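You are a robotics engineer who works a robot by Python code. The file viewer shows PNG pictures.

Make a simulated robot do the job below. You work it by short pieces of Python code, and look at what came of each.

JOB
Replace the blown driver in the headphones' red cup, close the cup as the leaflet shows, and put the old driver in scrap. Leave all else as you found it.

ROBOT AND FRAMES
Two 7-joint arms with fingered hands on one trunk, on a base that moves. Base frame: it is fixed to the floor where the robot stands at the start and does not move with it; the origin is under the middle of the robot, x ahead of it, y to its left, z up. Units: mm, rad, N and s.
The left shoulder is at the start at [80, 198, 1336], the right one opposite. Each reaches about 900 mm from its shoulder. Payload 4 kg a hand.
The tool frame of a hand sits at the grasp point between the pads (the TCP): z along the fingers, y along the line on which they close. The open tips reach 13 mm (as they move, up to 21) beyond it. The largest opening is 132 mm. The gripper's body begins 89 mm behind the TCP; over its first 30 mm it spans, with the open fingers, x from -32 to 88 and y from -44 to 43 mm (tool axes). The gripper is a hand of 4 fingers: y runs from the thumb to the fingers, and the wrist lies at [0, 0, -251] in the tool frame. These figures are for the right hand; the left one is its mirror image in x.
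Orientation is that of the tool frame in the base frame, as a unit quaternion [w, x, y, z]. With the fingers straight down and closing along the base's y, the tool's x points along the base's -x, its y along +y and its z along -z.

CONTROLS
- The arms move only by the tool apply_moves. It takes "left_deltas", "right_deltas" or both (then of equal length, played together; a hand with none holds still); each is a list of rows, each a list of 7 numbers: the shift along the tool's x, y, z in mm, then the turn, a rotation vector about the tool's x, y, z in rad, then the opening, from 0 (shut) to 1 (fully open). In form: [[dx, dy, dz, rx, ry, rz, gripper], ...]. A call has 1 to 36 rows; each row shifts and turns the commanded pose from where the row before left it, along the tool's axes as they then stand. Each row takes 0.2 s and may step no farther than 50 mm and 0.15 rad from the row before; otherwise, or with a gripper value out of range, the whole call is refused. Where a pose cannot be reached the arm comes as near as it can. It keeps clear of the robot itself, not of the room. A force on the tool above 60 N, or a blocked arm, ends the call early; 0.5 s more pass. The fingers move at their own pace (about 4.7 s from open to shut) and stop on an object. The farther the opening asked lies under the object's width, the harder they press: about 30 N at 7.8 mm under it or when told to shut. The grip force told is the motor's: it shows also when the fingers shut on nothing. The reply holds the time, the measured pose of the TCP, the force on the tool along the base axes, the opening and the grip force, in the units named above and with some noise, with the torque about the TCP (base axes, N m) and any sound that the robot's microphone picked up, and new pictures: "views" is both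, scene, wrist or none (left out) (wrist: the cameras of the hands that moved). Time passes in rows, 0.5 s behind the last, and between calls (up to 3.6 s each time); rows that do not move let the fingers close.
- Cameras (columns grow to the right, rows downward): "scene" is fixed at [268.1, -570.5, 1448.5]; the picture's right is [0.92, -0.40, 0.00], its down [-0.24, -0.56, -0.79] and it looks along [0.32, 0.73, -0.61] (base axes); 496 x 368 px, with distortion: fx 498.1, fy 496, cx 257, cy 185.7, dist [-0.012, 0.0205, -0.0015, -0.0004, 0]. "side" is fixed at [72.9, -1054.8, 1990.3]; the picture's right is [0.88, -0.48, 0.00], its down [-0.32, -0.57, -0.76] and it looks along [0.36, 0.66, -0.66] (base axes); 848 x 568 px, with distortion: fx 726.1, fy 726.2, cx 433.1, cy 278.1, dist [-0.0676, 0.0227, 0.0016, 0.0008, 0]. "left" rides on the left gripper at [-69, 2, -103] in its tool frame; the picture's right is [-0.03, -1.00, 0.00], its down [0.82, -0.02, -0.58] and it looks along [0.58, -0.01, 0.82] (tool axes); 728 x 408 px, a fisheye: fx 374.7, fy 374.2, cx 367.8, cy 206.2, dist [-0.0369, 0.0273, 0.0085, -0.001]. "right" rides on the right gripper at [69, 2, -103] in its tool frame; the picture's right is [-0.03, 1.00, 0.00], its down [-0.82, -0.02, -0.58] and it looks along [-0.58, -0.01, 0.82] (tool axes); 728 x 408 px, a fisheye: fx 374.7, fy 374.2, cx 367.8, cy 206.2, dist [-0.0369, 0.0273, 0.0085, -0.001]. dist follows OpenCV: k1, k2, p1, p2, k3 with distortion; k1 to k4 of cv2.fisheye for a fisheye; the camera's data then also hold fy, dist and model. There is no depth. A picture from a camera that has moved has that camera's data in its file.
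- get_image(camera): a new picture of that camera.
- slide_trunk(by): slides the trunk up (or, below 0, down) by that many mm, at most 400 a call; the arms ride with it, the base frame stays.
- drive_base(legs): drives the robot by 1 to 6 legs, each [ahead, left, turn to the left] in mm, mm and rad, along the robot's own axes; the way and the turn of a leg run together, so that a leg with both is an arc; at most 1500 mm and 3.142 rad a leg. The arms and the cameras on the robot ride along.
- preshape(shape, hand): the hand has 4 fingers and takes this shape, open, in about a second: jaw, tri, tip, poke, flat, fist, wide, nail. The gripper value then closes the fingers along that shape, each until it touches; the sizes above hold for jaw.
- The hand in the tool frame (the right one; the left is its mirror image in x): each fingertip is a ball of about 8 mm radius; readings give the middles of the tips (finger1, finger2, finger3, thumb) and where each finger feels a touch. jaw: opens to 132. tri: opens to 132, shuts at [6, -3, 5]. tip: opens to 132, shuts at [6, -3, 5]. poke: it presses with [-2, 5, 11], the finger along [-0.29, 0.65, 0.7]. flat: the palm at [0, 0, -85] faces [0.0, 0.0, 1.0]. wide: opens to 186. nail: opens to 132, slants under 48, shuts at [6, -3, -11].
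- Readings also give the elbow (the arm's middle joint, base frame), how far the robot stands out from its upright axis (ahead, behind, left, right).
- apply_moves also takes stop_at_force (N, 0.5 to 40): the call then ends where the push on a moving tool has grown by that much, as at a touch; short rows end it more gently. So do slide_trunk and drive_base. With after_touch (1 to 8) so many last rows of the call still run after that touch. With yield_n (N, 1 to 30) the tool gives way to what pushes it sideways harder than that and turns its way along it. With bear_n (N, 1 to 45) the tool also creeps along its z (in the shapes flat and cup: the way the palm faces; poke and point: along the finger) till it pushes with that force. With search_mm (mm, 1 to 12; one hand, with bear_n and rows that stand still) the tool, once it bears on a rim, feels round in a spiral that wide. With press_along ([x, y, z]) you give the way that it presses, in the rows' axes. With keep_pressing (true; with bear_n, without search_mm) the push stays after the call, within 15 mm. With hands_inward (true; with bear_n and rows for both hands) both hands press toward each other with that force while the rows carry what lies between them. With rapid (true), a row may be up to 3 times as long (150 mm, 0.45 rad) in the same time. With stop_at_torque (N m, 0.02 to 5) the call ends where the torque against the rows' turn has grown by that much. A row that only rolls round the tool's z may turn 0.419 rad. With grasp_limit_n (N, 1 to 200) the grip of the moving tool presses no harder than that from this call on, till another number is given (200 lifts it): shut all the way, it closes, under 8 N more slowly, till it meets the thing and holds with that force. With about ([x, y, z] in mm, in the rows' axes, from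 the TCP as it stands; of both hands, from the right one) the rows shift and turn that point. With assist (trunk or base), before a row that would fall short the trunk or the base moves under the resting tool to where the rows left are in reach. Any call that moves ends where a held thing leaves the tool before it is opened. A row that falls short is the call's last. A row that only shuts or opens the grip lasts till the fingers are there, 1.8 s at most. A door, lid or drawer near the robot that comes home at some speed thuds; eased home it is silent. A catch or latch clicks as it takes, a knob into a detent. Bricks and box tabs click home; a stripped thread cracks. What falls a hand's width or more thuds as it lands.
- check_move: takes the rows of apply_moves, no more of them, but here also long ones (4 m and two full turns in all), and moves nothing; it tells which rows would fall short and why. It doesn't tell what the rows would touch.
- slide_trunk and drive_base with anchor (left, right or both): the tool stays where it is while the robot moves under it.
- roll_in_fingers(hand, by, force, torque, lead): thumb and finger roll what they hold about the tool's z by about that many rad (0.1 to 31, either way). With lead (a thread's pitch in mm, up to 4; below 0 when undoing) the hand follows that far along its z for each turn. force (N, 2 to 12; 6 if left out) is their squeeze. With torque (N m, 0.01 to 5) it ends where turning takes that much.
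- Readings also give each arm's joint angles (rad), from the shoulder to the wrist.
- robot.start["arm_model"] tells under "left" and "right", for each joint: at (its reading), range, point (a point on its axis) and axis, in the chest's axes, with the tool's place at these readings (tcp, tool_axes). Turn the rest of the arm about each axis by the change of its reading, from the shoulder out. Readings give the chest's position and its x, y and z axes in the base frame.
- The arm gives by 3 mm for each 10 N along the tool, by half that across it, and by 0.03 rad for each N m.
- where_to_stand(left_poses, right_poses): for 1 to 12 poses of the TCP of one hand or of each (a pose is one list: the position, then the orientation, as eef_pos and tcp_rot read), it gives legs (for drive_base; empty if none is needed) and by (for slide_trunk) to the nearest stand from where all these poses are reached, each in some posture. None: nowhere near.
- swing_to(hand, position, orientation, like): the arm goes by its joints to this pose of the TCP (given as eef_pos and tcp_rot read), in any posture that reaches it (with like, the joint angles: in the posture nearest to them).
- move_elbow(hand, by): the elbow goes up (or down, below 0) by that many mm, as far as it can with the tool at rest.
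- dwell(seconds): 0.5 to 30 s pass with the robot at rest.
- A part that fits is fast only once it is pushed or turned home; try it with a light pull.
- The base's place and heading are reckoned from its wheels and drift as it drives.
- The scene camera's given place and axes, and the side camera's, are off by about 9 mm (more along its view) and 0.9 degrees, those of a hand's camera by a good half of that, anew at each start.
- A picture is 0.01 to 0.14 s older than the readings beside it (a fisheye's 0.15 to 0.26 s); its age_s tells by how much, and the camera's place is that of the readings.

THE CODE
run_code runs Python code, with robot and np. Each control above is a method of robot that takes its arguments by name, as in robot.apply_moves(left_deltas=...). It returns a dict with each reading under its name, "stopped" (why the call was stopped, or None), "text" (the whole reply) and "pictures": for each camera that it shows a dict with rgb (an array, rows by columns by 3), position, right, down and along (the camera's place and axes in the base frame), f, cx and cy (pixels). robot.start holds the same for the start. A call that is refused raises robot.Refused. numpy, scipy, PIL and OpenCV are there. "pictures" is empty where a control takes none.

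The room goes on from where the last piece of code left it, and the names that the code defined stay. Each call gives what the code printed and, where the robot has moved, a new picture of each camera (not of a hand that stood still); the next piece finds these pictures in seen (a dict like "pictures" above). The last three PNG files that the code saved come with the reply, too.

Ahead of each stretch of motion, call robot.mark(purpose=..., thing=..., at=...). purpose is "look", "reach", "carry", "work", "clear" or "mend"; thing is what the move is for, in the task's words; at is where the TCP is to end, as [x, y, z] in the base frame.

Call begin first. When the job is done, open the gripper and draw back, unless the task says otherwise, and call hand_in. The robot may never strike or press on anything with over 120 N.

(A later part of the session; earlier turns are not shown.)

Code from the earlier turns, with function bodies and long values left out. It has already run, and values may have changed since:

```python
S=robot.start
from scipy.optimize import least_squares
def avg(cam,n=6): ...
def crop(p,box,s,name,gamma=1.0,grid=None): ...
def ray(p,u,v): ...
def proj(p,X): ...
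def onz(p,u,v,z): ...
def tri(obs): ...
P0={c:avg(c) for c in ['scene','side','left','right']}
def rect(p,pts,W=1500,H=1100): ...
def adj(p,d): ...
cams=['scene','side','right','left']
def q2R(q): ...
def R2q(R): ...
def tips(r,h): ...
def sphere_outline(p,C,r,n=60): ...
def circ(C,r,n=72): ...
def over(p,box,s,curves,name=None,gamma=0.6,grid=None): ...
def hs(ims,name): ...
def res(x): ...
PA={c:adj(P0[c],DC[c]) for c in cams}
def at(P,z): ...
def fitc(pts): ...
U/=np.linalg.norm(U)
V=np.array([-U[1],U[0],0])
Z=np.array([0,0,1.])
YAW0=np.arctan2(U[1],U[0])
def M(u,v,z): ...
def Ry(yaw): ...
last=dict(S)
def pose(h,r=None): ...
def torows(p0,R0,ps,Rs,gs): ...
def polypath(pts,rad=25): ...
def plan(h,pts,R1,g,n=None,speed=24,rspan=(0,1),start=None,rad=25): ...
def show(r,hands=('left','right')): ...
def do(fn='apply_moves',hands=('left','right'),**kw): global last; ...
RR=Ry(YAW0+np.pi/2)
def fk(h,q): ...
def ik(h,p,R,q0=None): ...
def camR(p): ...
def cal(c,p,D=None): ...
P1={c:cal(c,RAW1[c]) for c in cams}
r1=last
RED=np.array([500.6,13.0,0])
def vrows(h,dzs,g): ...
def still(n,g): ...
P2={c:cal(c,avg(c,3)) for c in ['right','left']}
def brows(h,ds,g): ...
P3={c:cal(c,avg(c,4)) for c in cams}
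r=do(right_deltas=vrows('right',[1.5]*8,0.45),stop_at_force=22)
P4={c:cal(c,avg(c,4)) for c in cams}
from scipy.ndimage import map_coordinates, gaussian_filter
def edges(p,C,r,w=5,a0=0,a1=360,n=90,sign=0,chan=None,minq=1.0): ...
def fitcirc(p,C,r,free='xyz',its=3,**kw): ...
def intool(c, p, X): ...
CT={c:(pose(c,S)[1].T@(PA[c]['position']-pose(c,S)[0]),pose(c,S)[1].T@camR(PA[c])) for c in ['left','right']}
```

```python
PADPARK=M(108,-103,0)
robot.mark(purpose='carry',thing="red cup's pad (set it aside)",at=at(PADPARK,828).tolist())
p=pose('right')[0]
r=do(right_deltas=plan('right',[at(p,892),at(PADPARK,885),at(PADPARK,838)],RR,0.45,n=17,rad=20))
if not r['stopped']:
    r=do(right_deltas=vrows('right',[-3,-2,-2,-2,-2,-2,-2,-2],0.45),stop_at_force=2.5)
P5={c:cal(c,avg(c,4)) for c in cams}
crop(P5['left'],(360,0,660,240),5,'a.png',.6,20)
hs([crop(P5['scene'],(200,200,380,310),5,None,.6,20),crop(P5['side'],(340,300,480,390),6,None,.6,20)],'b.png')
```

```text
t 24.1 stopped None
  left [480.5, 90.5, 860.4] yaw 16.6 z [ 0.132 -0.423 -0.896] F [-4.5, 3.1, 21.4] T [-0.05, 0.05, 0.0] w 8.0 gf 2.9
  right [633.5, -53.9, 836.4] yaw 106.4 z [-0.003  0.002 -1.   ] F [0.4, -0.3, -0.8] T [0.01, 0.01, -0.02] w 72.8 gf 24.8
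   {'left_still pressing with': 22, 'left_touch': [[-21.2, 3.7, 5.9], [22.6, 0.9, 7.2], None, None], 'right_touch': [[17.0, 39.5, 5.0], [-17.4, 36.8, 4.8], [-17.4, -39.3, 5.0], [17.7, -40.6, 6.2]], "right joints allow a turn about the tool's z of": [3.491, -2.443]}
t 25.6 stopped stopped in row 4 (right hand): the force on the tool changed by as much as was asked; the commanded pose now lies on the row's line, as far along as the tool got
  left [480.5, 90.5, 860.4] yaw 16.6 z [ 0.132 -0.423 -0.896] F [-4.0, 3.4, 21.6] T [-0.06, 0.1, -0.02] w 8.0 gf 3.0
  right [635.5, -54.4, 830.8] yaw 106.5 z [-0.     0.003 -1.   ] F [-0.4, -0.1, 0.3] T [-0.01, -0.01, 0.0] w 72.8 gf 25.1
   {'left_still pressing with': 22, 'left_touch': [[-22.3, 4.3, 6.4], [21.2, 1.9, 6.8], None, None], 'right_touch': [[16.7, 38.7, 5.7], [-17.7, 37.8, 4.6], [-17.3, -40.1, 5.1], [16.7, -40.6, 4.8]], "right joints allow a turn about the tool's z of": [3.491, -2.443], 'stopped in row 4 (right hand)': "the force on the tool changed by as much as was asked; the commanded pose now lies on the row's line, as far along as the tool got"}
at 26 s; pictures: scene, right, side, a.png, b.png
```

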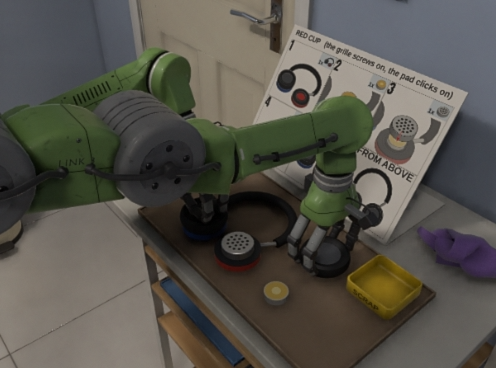

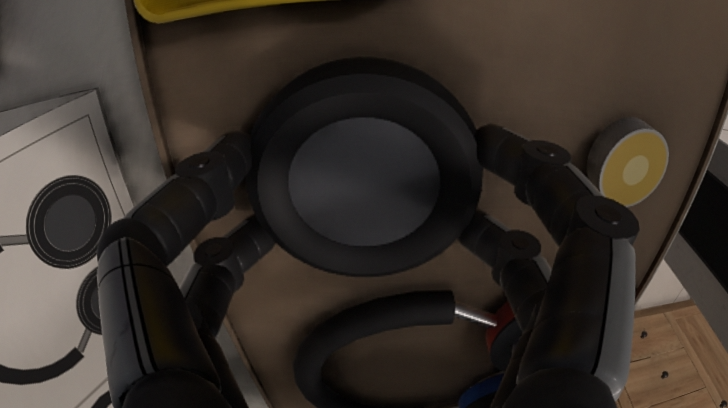

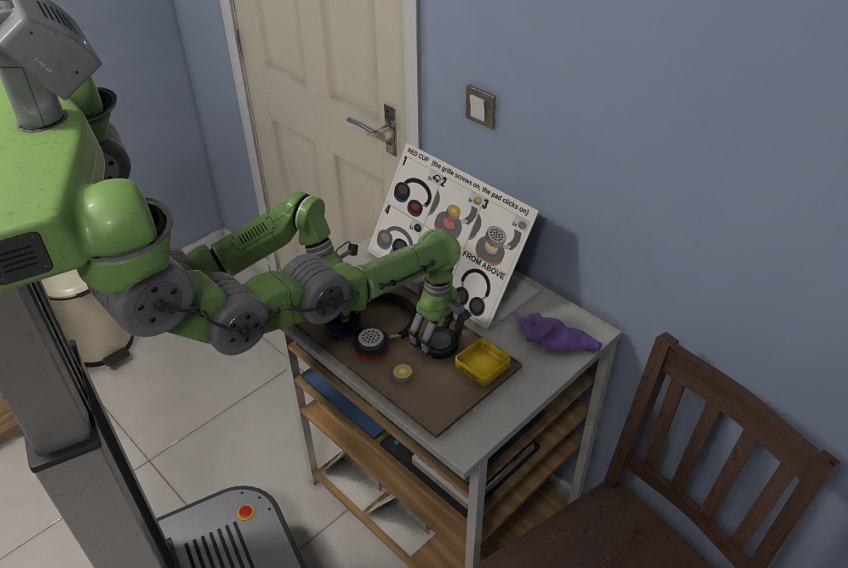

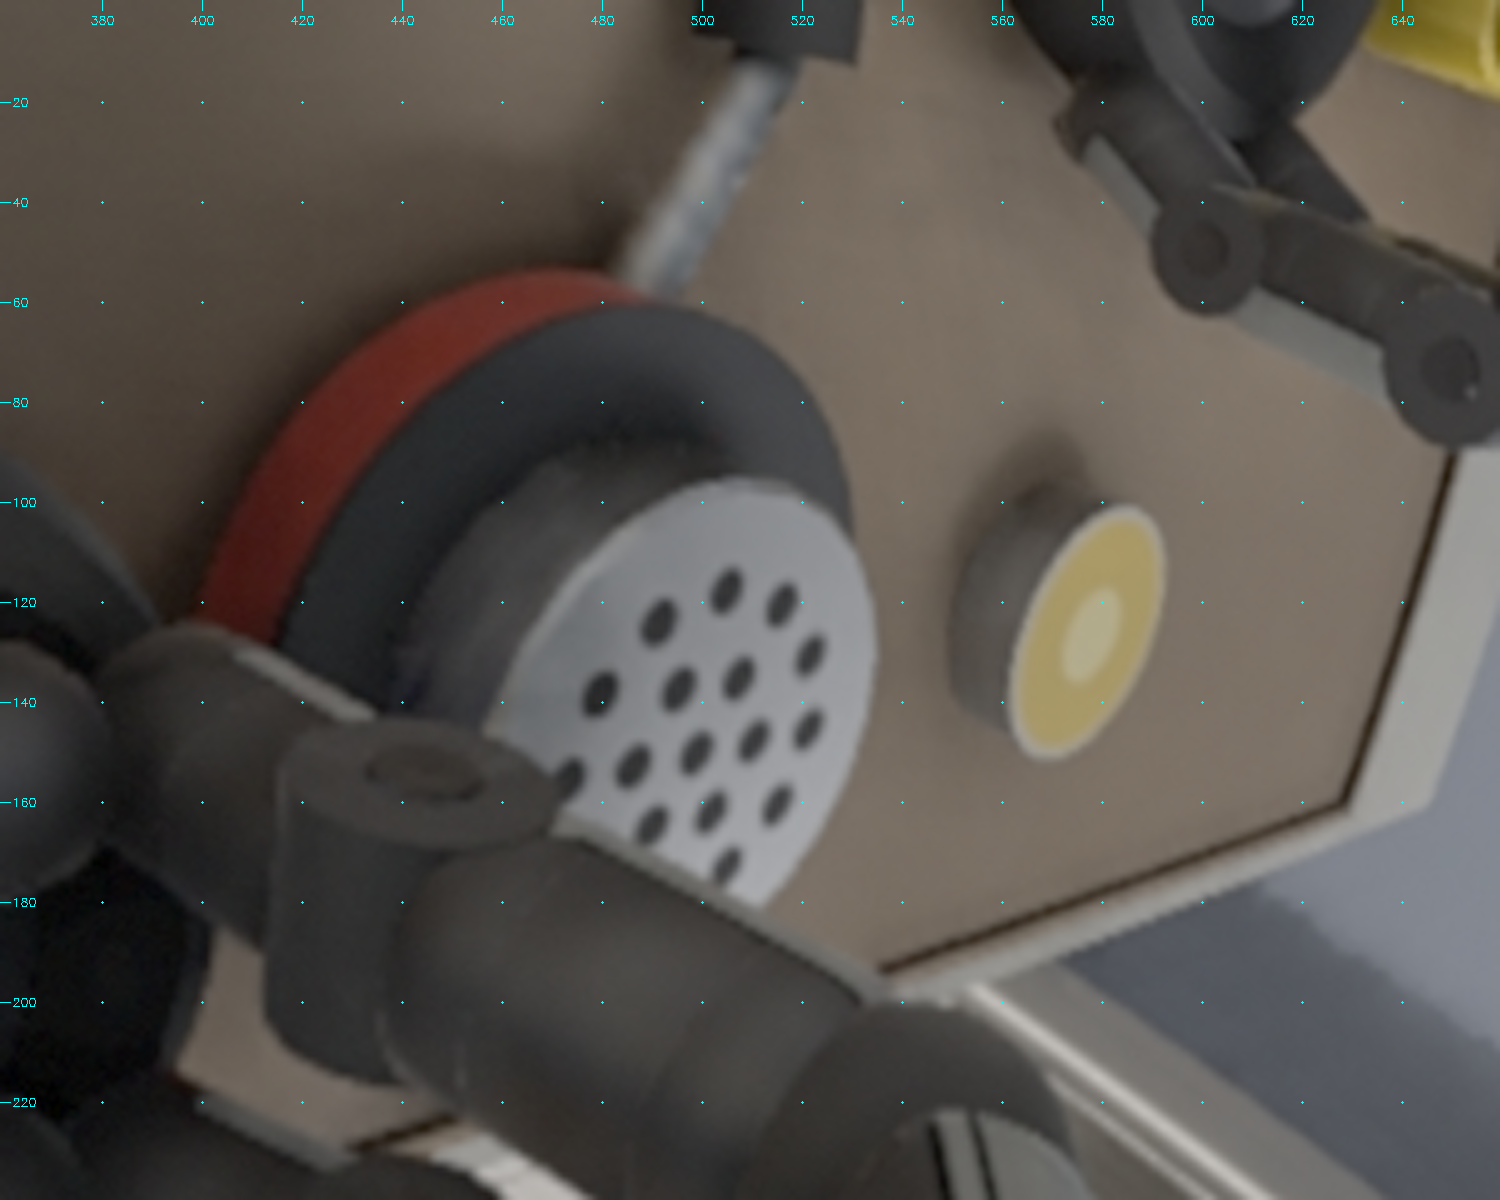

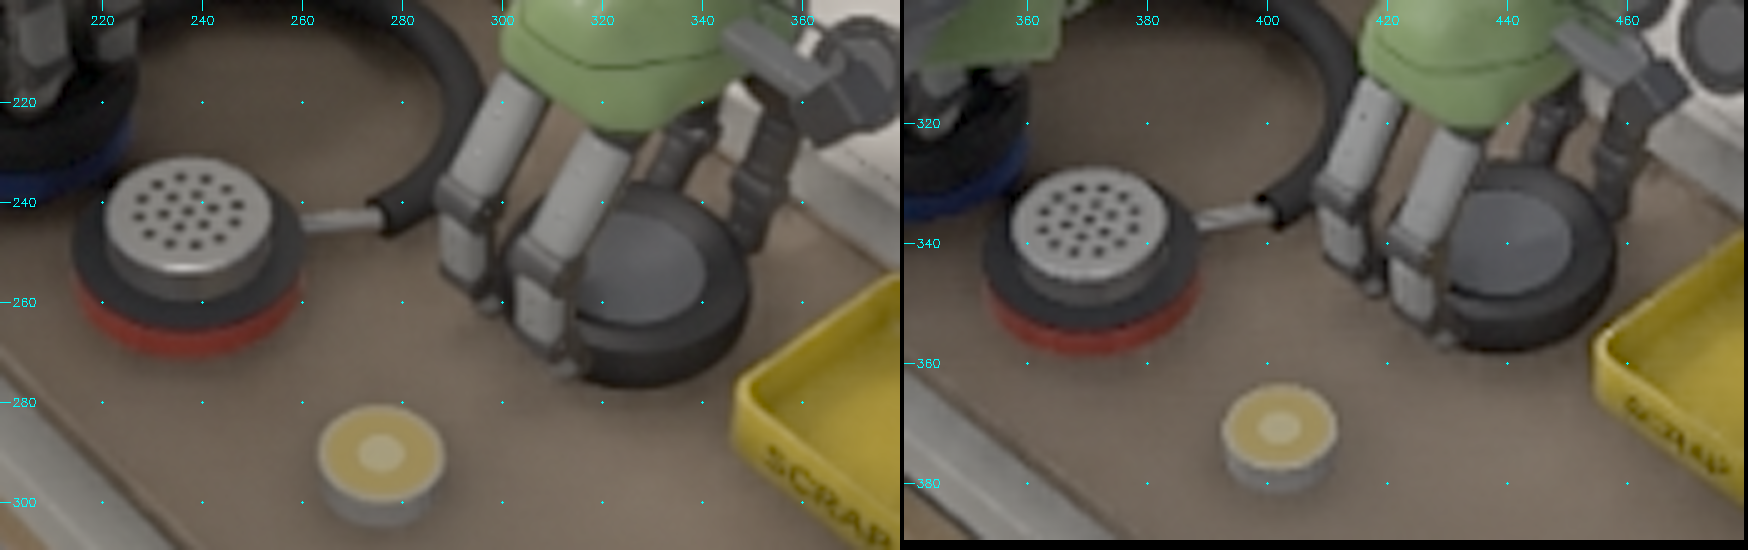

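```python
PADSET=last
f=fitcirc(P5['right'],at(PADPARK,825),27.0,sign=-1);print(f,intool('right',P5['right'],f[0]));PADC=f[0]
print(tri([(P5['left'],499,150.3),(P5['scene'],237.3,241.8),(P5['side'],370.1,335.9)]))
for c in ['scene','side']: print(c,fitcirc(P5[c],at(RED,844),28,free='xyr',sign=-1,w=3),fitcirc(P5[c],at(RED,829),41,free='xyr',w=3,a0=180,a1=420))
print(fitcirc(P5['left'],at(RED,844),28,free='xyr',sign=-1,a0=-140,a1=90),fitcirc(P5['left'],at(RED,829),41,free='xyr',sign=1,chan=[1,0,0],a0=-60,a1=90))
cur=[circ(at(RED,844),28.5),circ(at(RED,829),28.5),circ(at(RED,829),41)]
hs([over(P5['left'],(390,40,560,200),5,cur),over(P5['scene'],(205,220,275,280),10,cur)],'a.png')
p,R=pose('right')
for y0 in [0,-30,-60]:
    ys=[y0,y0,y0+60,y0+120,y0+180,y0+210,y0+240]
    rows=torows(p,R,[M(0,0,890)]+[M(0,0,844)]*6,[Ry(YAW0+np.radians(y)) for y in ys],[.5]*7)
    print(y0,robot.check_move(right_deltas=rows)['text'].split('\n')[0])
```

```text
(array([636.314, -56.546, 826.835]), 27.0, 0.06942177426528318, 90) [ 2.212 -0.946  4.961]
(array([501.5,  12. , 844.5]), [0.4, 0.6, 0.4])
scene (array([501.299,  10.899, 844.   ]), np.float64(27.89225585724617), 0.36207527384799576, 90) (array([501.325,   9.858, 829.   ]), np.float64(41.065586095888975), 0.5563091266233542, 85)
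side (array([501.191,  10.643, 844.   ]), np.float64(27.97545305030139), 0.4447309805994042, 90) (array([501.286,   9.7  , 829.   ]), np.float64(41.258407419141996), 0.8435227827550449, 83)
(array([500.821,  13.256, 844.   ]), np.float64(27.977747834975915), 0.209396536377918, 86) (array([499.919,  12.841, 829.   ]), np.float64(42.25299622628583), 0.10669562536784838, 87)
0 every row is in reach
-30 every row is in reach
-60 every row is in reach
at 29 s; pictures: scene, side, a.png
```

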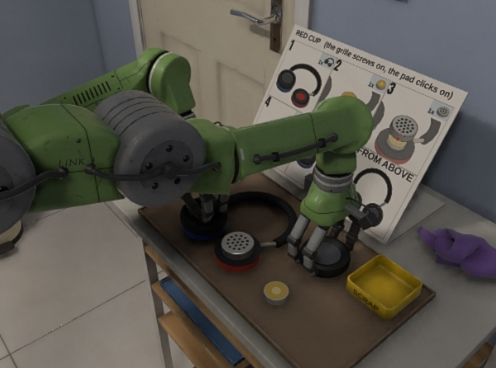

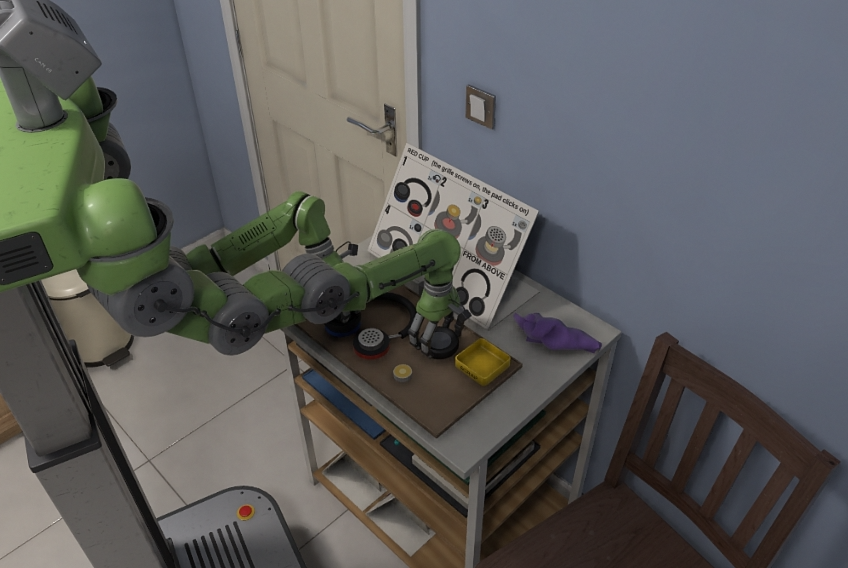

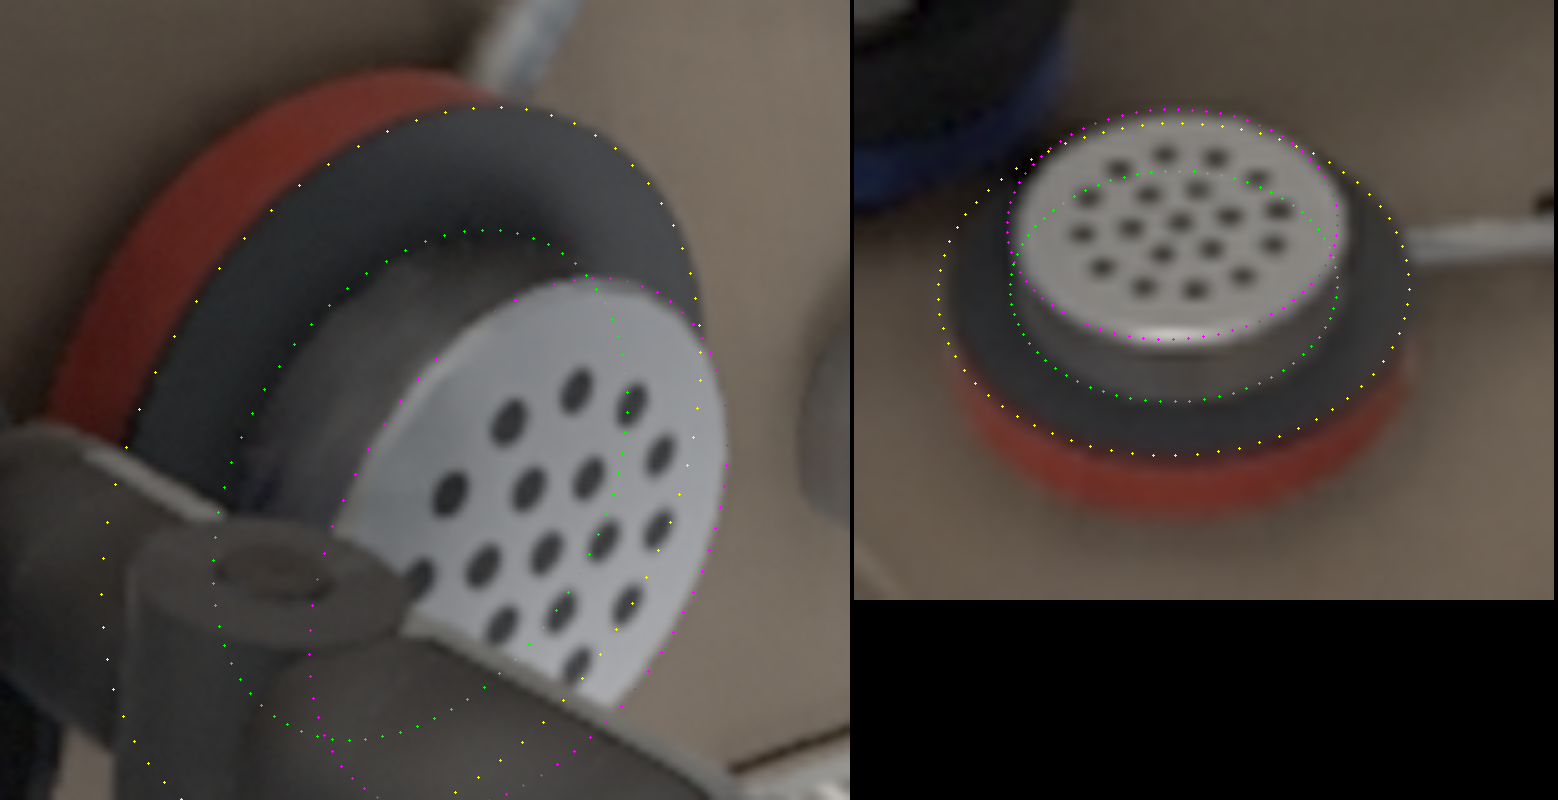

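```python
def toolplane(c,u,v,x):
    p=P0[c];o,d=ray(p,u,v);d=CT[c][1]@(camR(p).T@d);o=CT[c][0];return (o+d*(x-o[0])/d[0]).round(1)
for nm,c,a,b in [(132,'right',(590,157),(613,217)),(102,'right',(577,155),(620,222)),(73,'right',(546,151),(607,215)),(0,'left',(288,146),(205,202))]:
    sg=1 if c=='right' else -1
    print(nm,toolplane(c,*a,sg*27),toolplane(c,*b,sg*28))
```

```text
132 [ 27.   68.8 -17.8] [ 28.   57.2 -49.5]
102 [ 27.   64.3 -16.8] [ 28.   58.1 -51.4]
73 [ 27.   54.  -14.8] [ 28.   55.8 -48.6]
0 [-27.   22.1 -11.8] [-28.   35.7 -41.9]
at 29 s; pictures: none, as the robot has not moved
```

```python
RED=np.array([500.9,13.0,0])
def RY(deg): return Ry(YAW0+np.radians(deg))
robot.mark(purpose='clear',thing="red cup's pad",at=pose('right')[0].tolist())
r=do(right_deltas=still(2,92/132),hands=['right'])
p=pose('right')[0];pl=pose('left')[0]
n=27
rrows=plan('right',[at(p,890),M(0,0,895),M(0,0,872)],RY(-45),92/132,n=n,rspan=(0.06,1),rad=35)
for i,row in enumerate(rrows):
    if i>=7: row[6]=64/132
print(np.abs(np.array(rrows))[:,5].max())
lrows=plan('left',[pl+[0,0,21],pl+26*V-2*U+[0,0,21],pl+26*V-2*U+[0,0,16]],None,0,n=12,rad=5)
lrows+=still(n-len(lrows),0)
t=robot.check_move(left_deltas=lrows,right_deltas=rrows)['text'];print(t)
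if t.startswith('every'):
    robot.mark(purpose='reach',thing="grille",at=M(0,0,872).tolist())
    r=do(left_deltas=lrows,right_deltas=rrows)
    print(tips(r,'left'))
```

```text
t 30.2 stopped None
  right [635.5, -54.6, 830.6] yaw 106.4 z [-0.     0.003 -1.   ] F [0.3, -0.5, -0.3] T [0.0, 0.01, 0.0] w 90.8 gf 0.1
   {'left_mean force': [-4.27, 3.27, 21.44], 'left_still pressing with': 22, 'left_touch': [[-21.6, 4.1, 6.4], [21.5, 0.9, 7.0], None, None], 'right_mean force': [-0.11, 0.11, 0.2], "right joints allow a turn about the tool's z of": [3.491, -2.443]}
0.13921712494023203
every row is in reach
left fingertips at the last pose, as now bent (base frame): [[487.0, 120.0, 865.0], [453.0, 110.0, 865.0], [456.0, 98.0, 866.0], [491.0, 108.0, 867.0]]
right fingertips at the last pose, as now bent (base frame): [[509.0, 69.0, 867.0], [541.0, 52.0, 867.0], [489.0, -44.0, 867.0], [457.0, -25.0, 867.0]]
t 36.9 stopped None
  left [471.6, 112.7, 865.3] yaw 16.5 z [ 0.124 -0.419 -0.899] F [0.0, -0.8, 0.7] T [0.04, 0.01, 0.04] w 21.8 gf 29.1
  right [498.3, 13.9, 873.0] yaw -28.9 z [ 0.002 -0.    -1.   ] F [0.1, -0.9, 0.1] T [-0.01, 0.01, 0.03] w 63.1 gf 0.0
   {"left joints allow a turn about the tool's z of": [1.047, -4.887], "right joints allow a turn about the tool's z of": [1.396, -4.887]}
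[[487.706 121.691 859.88 ]
 [450.701 118.44  857.519]
 [456.613 101.337 866.532]
 [493.869  99.876 871.348]]
at 37 s; pictures: scene, right, left, side
```

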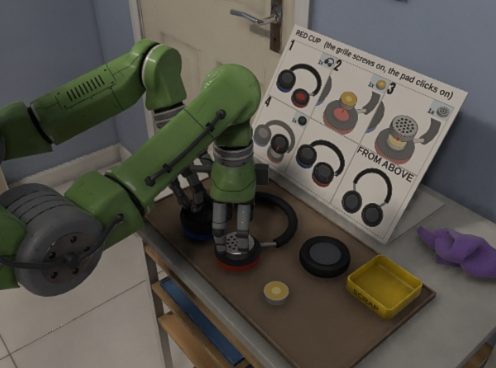

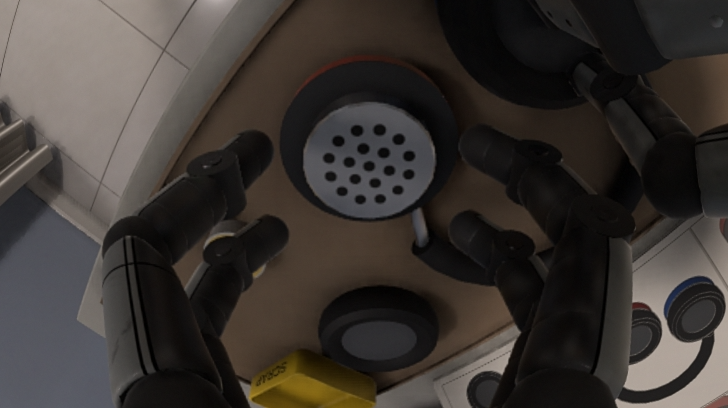

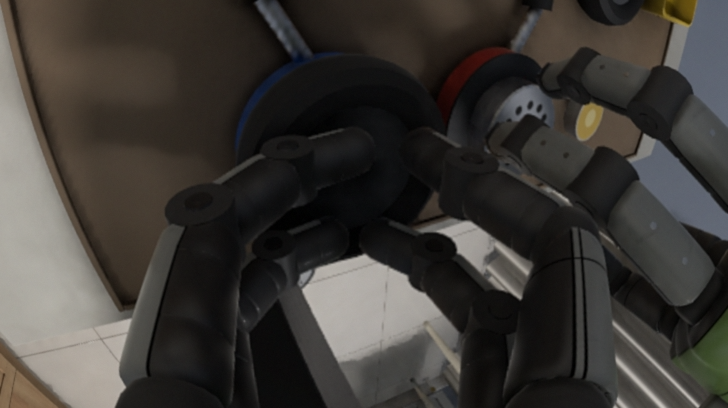

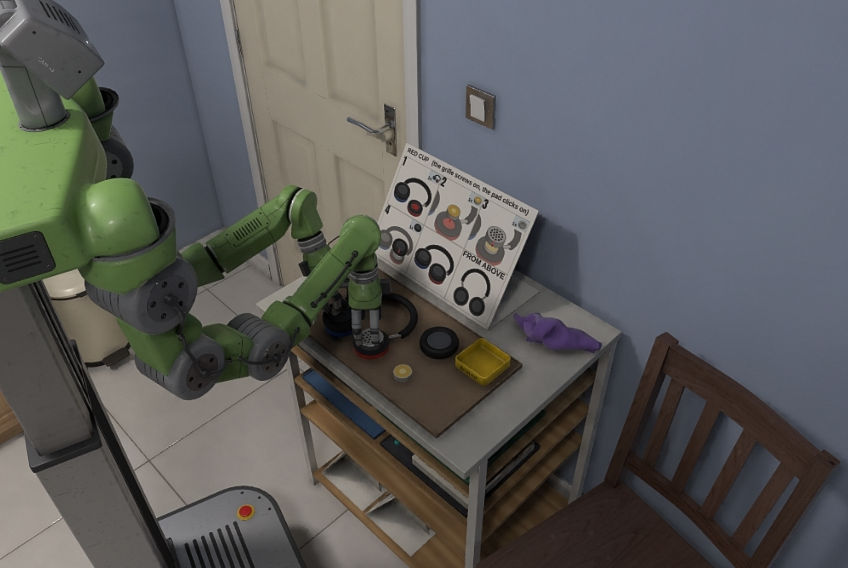

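```python
print(last['text'])
P6={c:cal(c,avg(c,3)) for c in cams}
f=fitcirc(P6['right'],at(RED,844),28.0,sign=-1);print(f,intool('right',P6['right'],f[0]))
print(onz(P6['right'],369.3,166,844.5))
crop(P6['left'],(0,0,728,408),2,'a.png',.6)
over(P6['right'],(240,30,500,250),5,[circ(f[0],28),circ(at(RED,844),28)],'b.png')
hs([crop(P6['scene'],(160,120,310,290),5,None,.6,20),crop(P6['side'],(290,220,430,370),6,None,.6,20)],'c.png')
```

```text
clock: 36.9
left_eef_pos: [471.6, 112.7, 865.3]
left_tcp_rot: [0.032, -0.14, 0.964, -0.222]
left_contact_force: [0.0, -0.8, 0.7]
left_torque: [0.04, 0.01, 0.04]
left_width: 21.8
left_finger_force: 29.1
left_shape: jaw
left_fingertips: [[-18.0, 6.0, 3.1], [18.4, 13.7, 2.0], [17.6, -6.5, 1.8], [-17.7, -19.4, 2.7]]
left_joint angles: [0.058, -0.271, 0.688, 1.461, 2.831, 2.169, -1.988]
left_elbow: [135.6, 200.5, 1036.2]
right_eef_pos: [498.3, 13.9, 873.0]
right_tcp_rot: [0.001, 0.249, 0.968, 0.0]
right_contact_force: [0.1, -0.9, 0.1]
right_torque: [-0.01, 0.01, 0.03]
right_width: 63.1
right_finger_force: 0.0
right_shape: jaw
right_fingertips: [[18.6, 40.3, 4.5], [-17.5, 38.9, 4.6], [-18.3, -38.6, 5.0], [18.8, -38.8, 5.0]]
right_joint angles: [-0.468, 0.117, 0.654, 1.086, 2.265, 2.349, 1.667]
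right_elbow: [226.2, -124.6, 1073.8]
left joints allow a turn about the tool's z of: [1.047, -4.887]
right joints allow a turn about the tool's z of: [1.396, -4.887]
trunk travel left (down, up): [-745.0, 95.0]
robot x, y, heading: [0.5, 1.5, 0.0]
stands out: [557.0, 275.0, 275.0, 288.0]
chest position: [2.5, 0.3, 1335.7]
chest axes: [[1.0, 0.0, -0.0019], [0.0, 1.0, -0.0004], [0.0019, 0.0004, 1.0]]
(array([501.055,  11.565, 842.155]), 28.0, 0.0880492330595537, 90) [-2.787  0.908 30.877]
[500.273  12.121 844.5  ]
at 40 s; pictures: a.png, b.png, c.png
```

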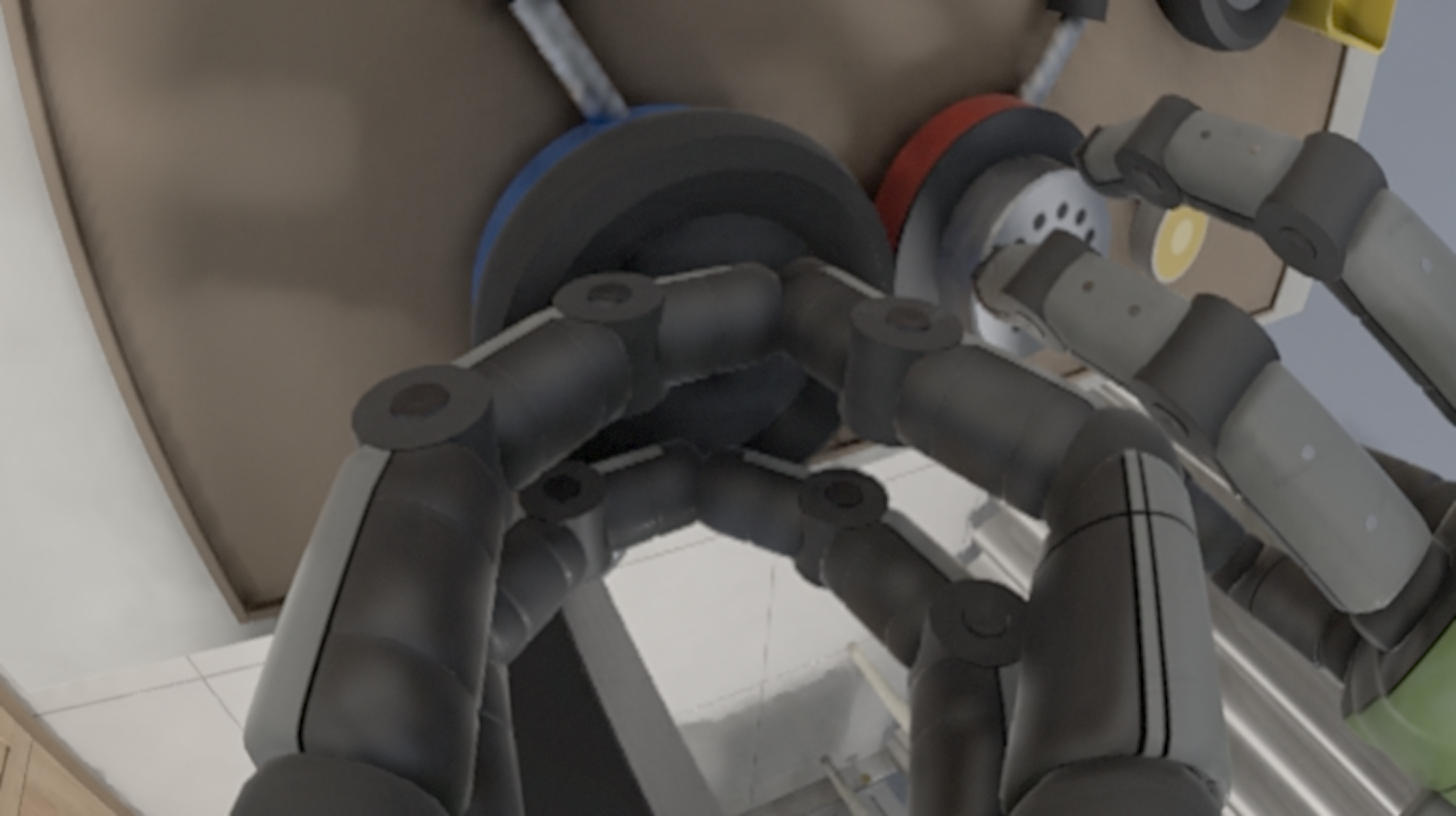

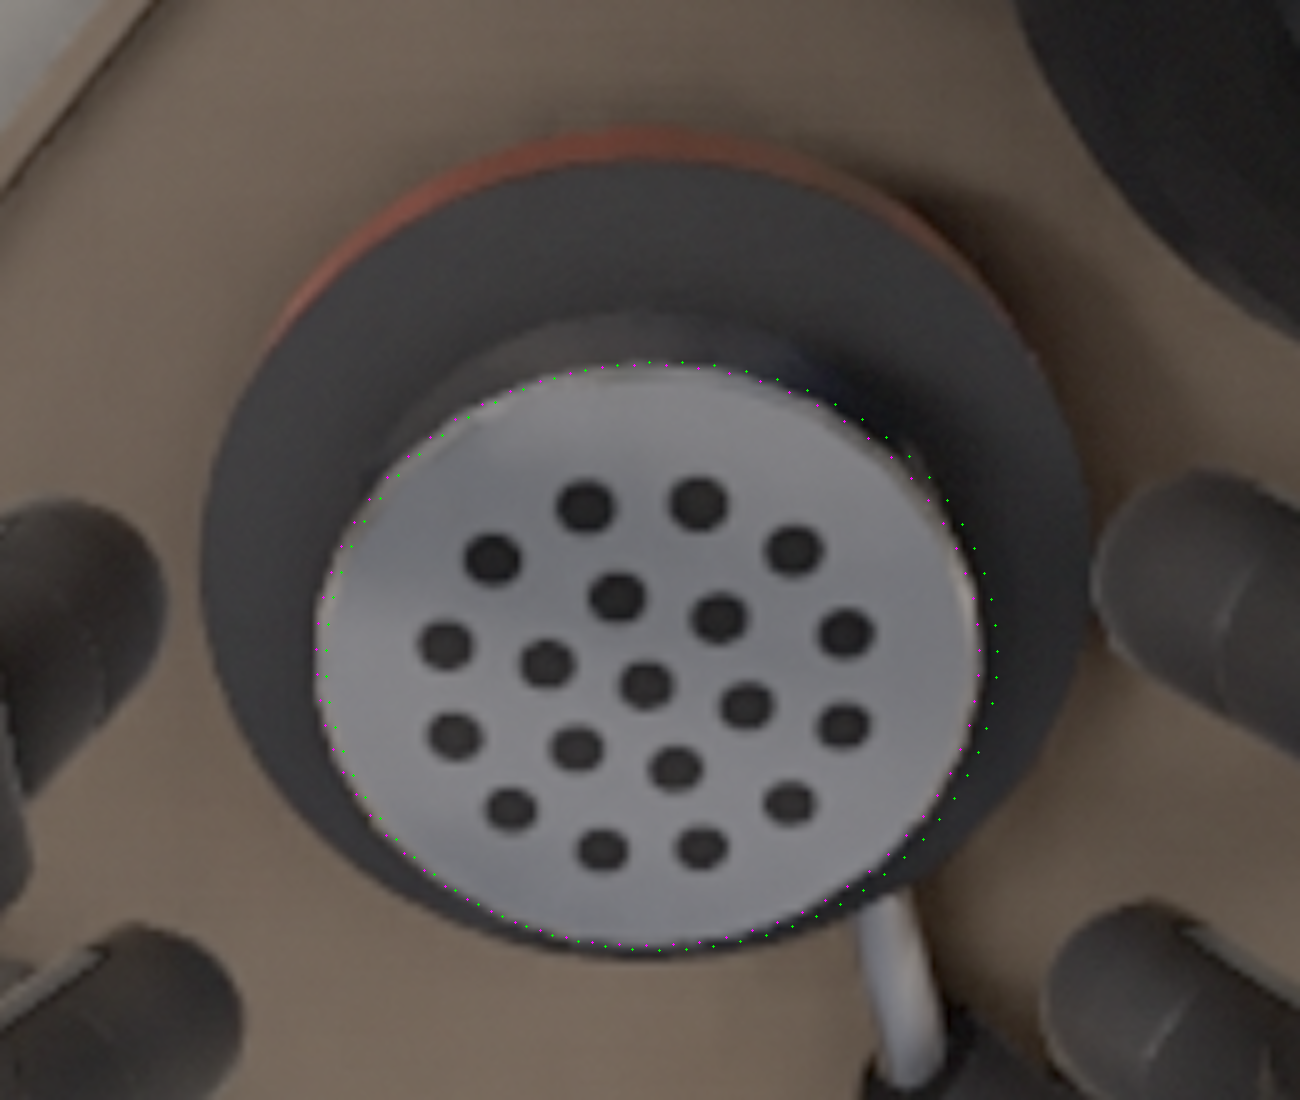

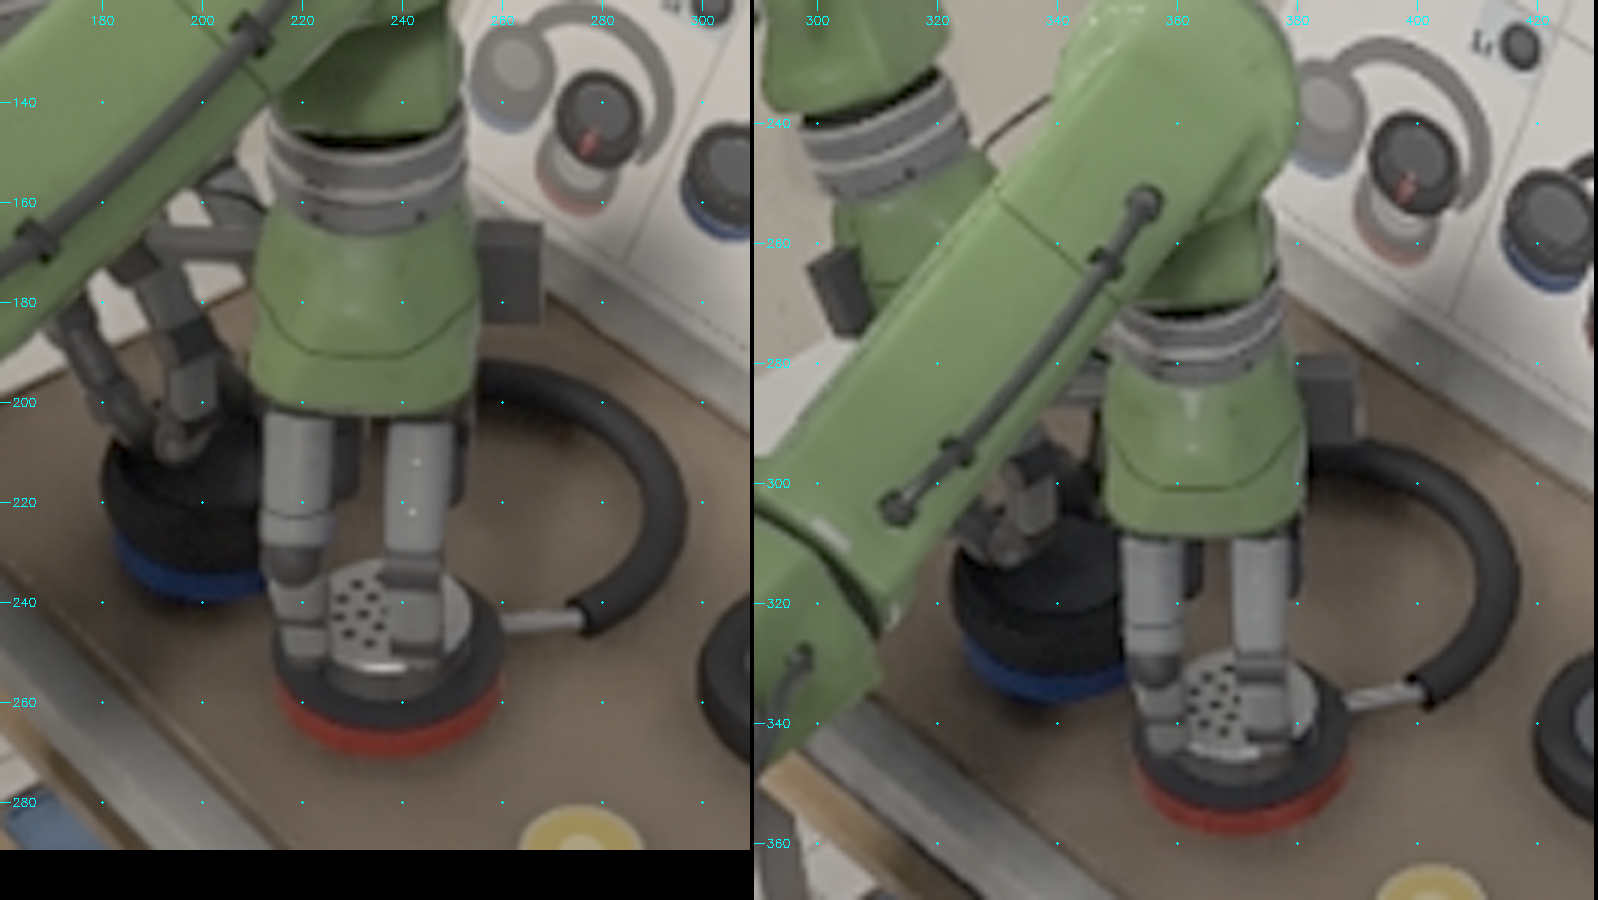

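```python
robot.mark(purpose='work',thing='headphones (hold them down)',at=(pose('left')[0]-[0,0,8]).tolist())
r=do(left_deltas=vrows('left',[-1.5]*8,0),stop_at_force=3,grasp_limit_n=3)
print(tips(r,'left'),r['left_fingertips'])
if r['stopped']:
    r=do(left_deltas=still(6,0),bear_n=20,press_along=(pose('left')[1].T@-Z).tolist(),keep_pressing=True)
    print(tips(r,'left'),r['left_fingertips'])
P7={c:cal(c,avg(c,3)) for c in cams}
f=fitcirc(P7['right'],at(RED,844),28.0,sign=-1);print(f,intool('right',P7['right'],f[0]))
```

```text
t 41.0 stopped stopped in row 4 (left hand): the force on the tool changed by as much as was asked; the commanded pose now lies on the row's line, as far along as the tool got
  left [470.5, 112.4, 865.2] yaw 16.5 z [ 0.124 -0.419 -0.899] F [-0.8, 0.4, 2.4] T [0.03, 0.05, 0.02] w 12.9 gf 4.0
  right [498.4, 14.0, 872.9] yaw -28.9 z [ 0.002 -0.    -1.   ] F [-0.2, 0.3, 0.3] T [-0.03, 0.01, -0.01] w 63.1 gf 0.1
   {'left_touch': [None, [18.9, 14.9, 4.1], None, None], "left joints allow a turn about the tool's z of": [1.047, -4.887], 'stopped in row 4 (left hand)': "the force on the tool changed by as much as was asked; the commanded pose now lies on the row's line, as far along as the tool got"}
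[[487.87  118.189 862.56 ]
 [450.882 114.877 857.782]
 [455.017 102.    863.134]
 [491.223 103.726 867.987]] [[-18.3, 1.7, 2.1], [18.1, 10.4, 3.2], [17.8, -4.1, 4.3], [-17.4, -14.0, 3.7]]
t 42.5 stopped None
  left [472.3, 113.9, 858.3] yaw 16.5 z [ 0.121 -0.414 -0.902] F [-0.9, 2.9, 18.0] T [0.32, 0.38, -0.02] w 10.9 gf 2.9
  right [497.5, 13.4, 872.7] yaw -28.9 z [ 0.002 -0.    -1.   ] F [0.4, -0.2, -0.2] T [-0.03, -0.01, -0.04] w 63.1 gf 0.1
   {'left_mean force': [-0.34, 2.32, 14.39], 'left_still pressing with': 20, 'left_touch': [[-17.9, 22.2, -2.2], [19.0, 12.5, 0.7], None, None], 'right_mean force': [0.03, -0.24, -0.07], "left joints allow a turn about the tool's z of": [1.047, -4.887]}
[[489.767 117.946 856.018]
 [453.467 111.986 857.092]
 [457.635 100.02  857.048]
 [493.026 105.199 860.977]] [[-17.9, 0.0, 2.5], [18.6, 3.7, -0.4], [18.0, -7.7, 5.1], [-17.4, -14.0, 3.7]]
(array([501.796,  10.003, 841.939]), 28.0, 0.09326444084290841, 89) [-3.54   1.205 31.554]
at 43 s; pictures: scene, left, side
```

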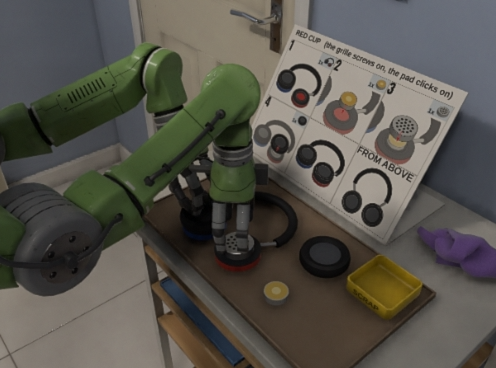

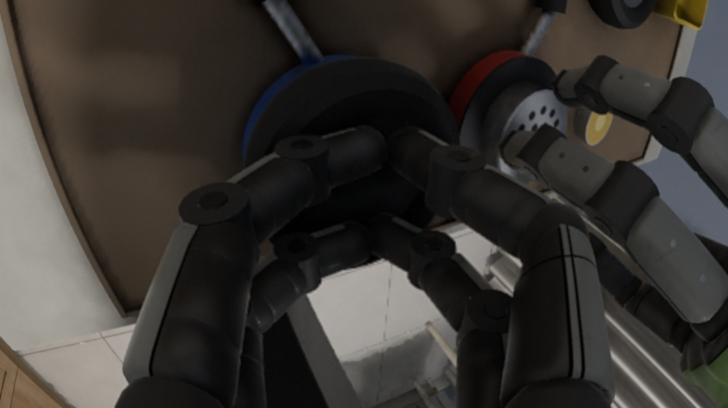

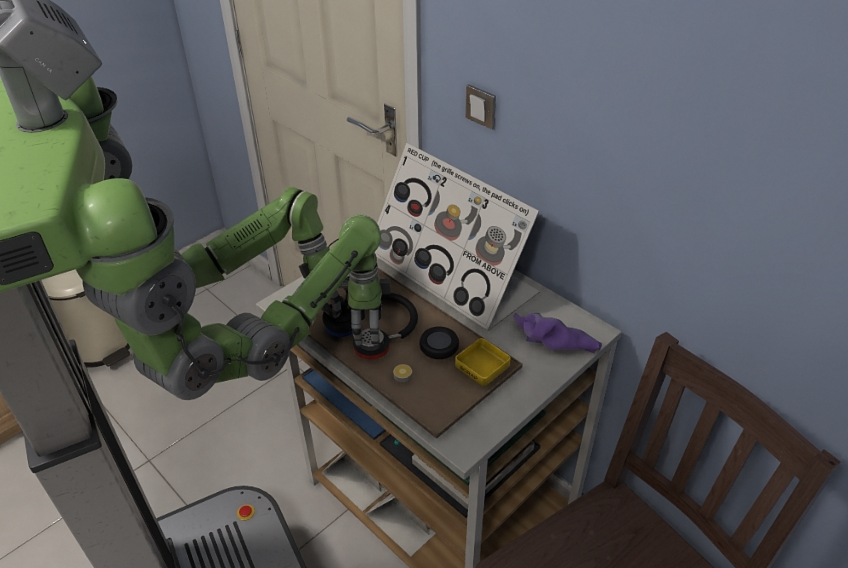

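```python
p,R=pose('right');tg=at(p+R@[-4.3,1.0,0],844)
robot.mark(purpose='reach',thing="grille",at=tg.tolist())
r=do(right_deltas=plan('right',[at(tg,862),tg],RY(-45),64/132,n=6))
print(tg)
P8={c:cal(c,avg(c,3)) for c in ['left','right']}
f=fitcirc(P8['right'],at(RED,843),28.0,sign=-1,w=9);print(f,intool('right',P8['right'],f[0]))
over(P8['right'],(190,60,550,320),4,[circ(f[0],28),circ(at(pose('right')[0],f[0][2]),28)],'a.png')
crop(P8['left'],(400,0,728,260),4,'b.png',.6)
```

```text
t 45.6 stopped None
  left [472.6, 113.5, 858.3] yaw 16.6 z [ 0.121 -0.412 -0.903] F [-3.3, 2.9, 20.2] T [0.33, 0.44, -0.01] w 11.6 gf 3.1
  right [502.8, 11.3, 844.8] yaw -28.9 z [ 0.002 -0.    -1.   ] F [-1.2, 0.1, 0.3] T [0.01, -0.05, -0.01] w 63.1 gf 0.1
   {'left_still pressing with': 20, 'left_touch': [[-18.4, 21.9, -2.1], [18.2, 26.4, -4.4], None, None], "right joints allow a turn about the tool's z of": [1.222, -4.887]}
[501.749  12.201 844.   ]
(array([502.825,  10.757, 842.58 ]), 28.0, 0.10325869481537353, 87) [ 0.931 -0.076  1.936]
at 46 s; pictures: scene, right, side, a.png, b.png
```

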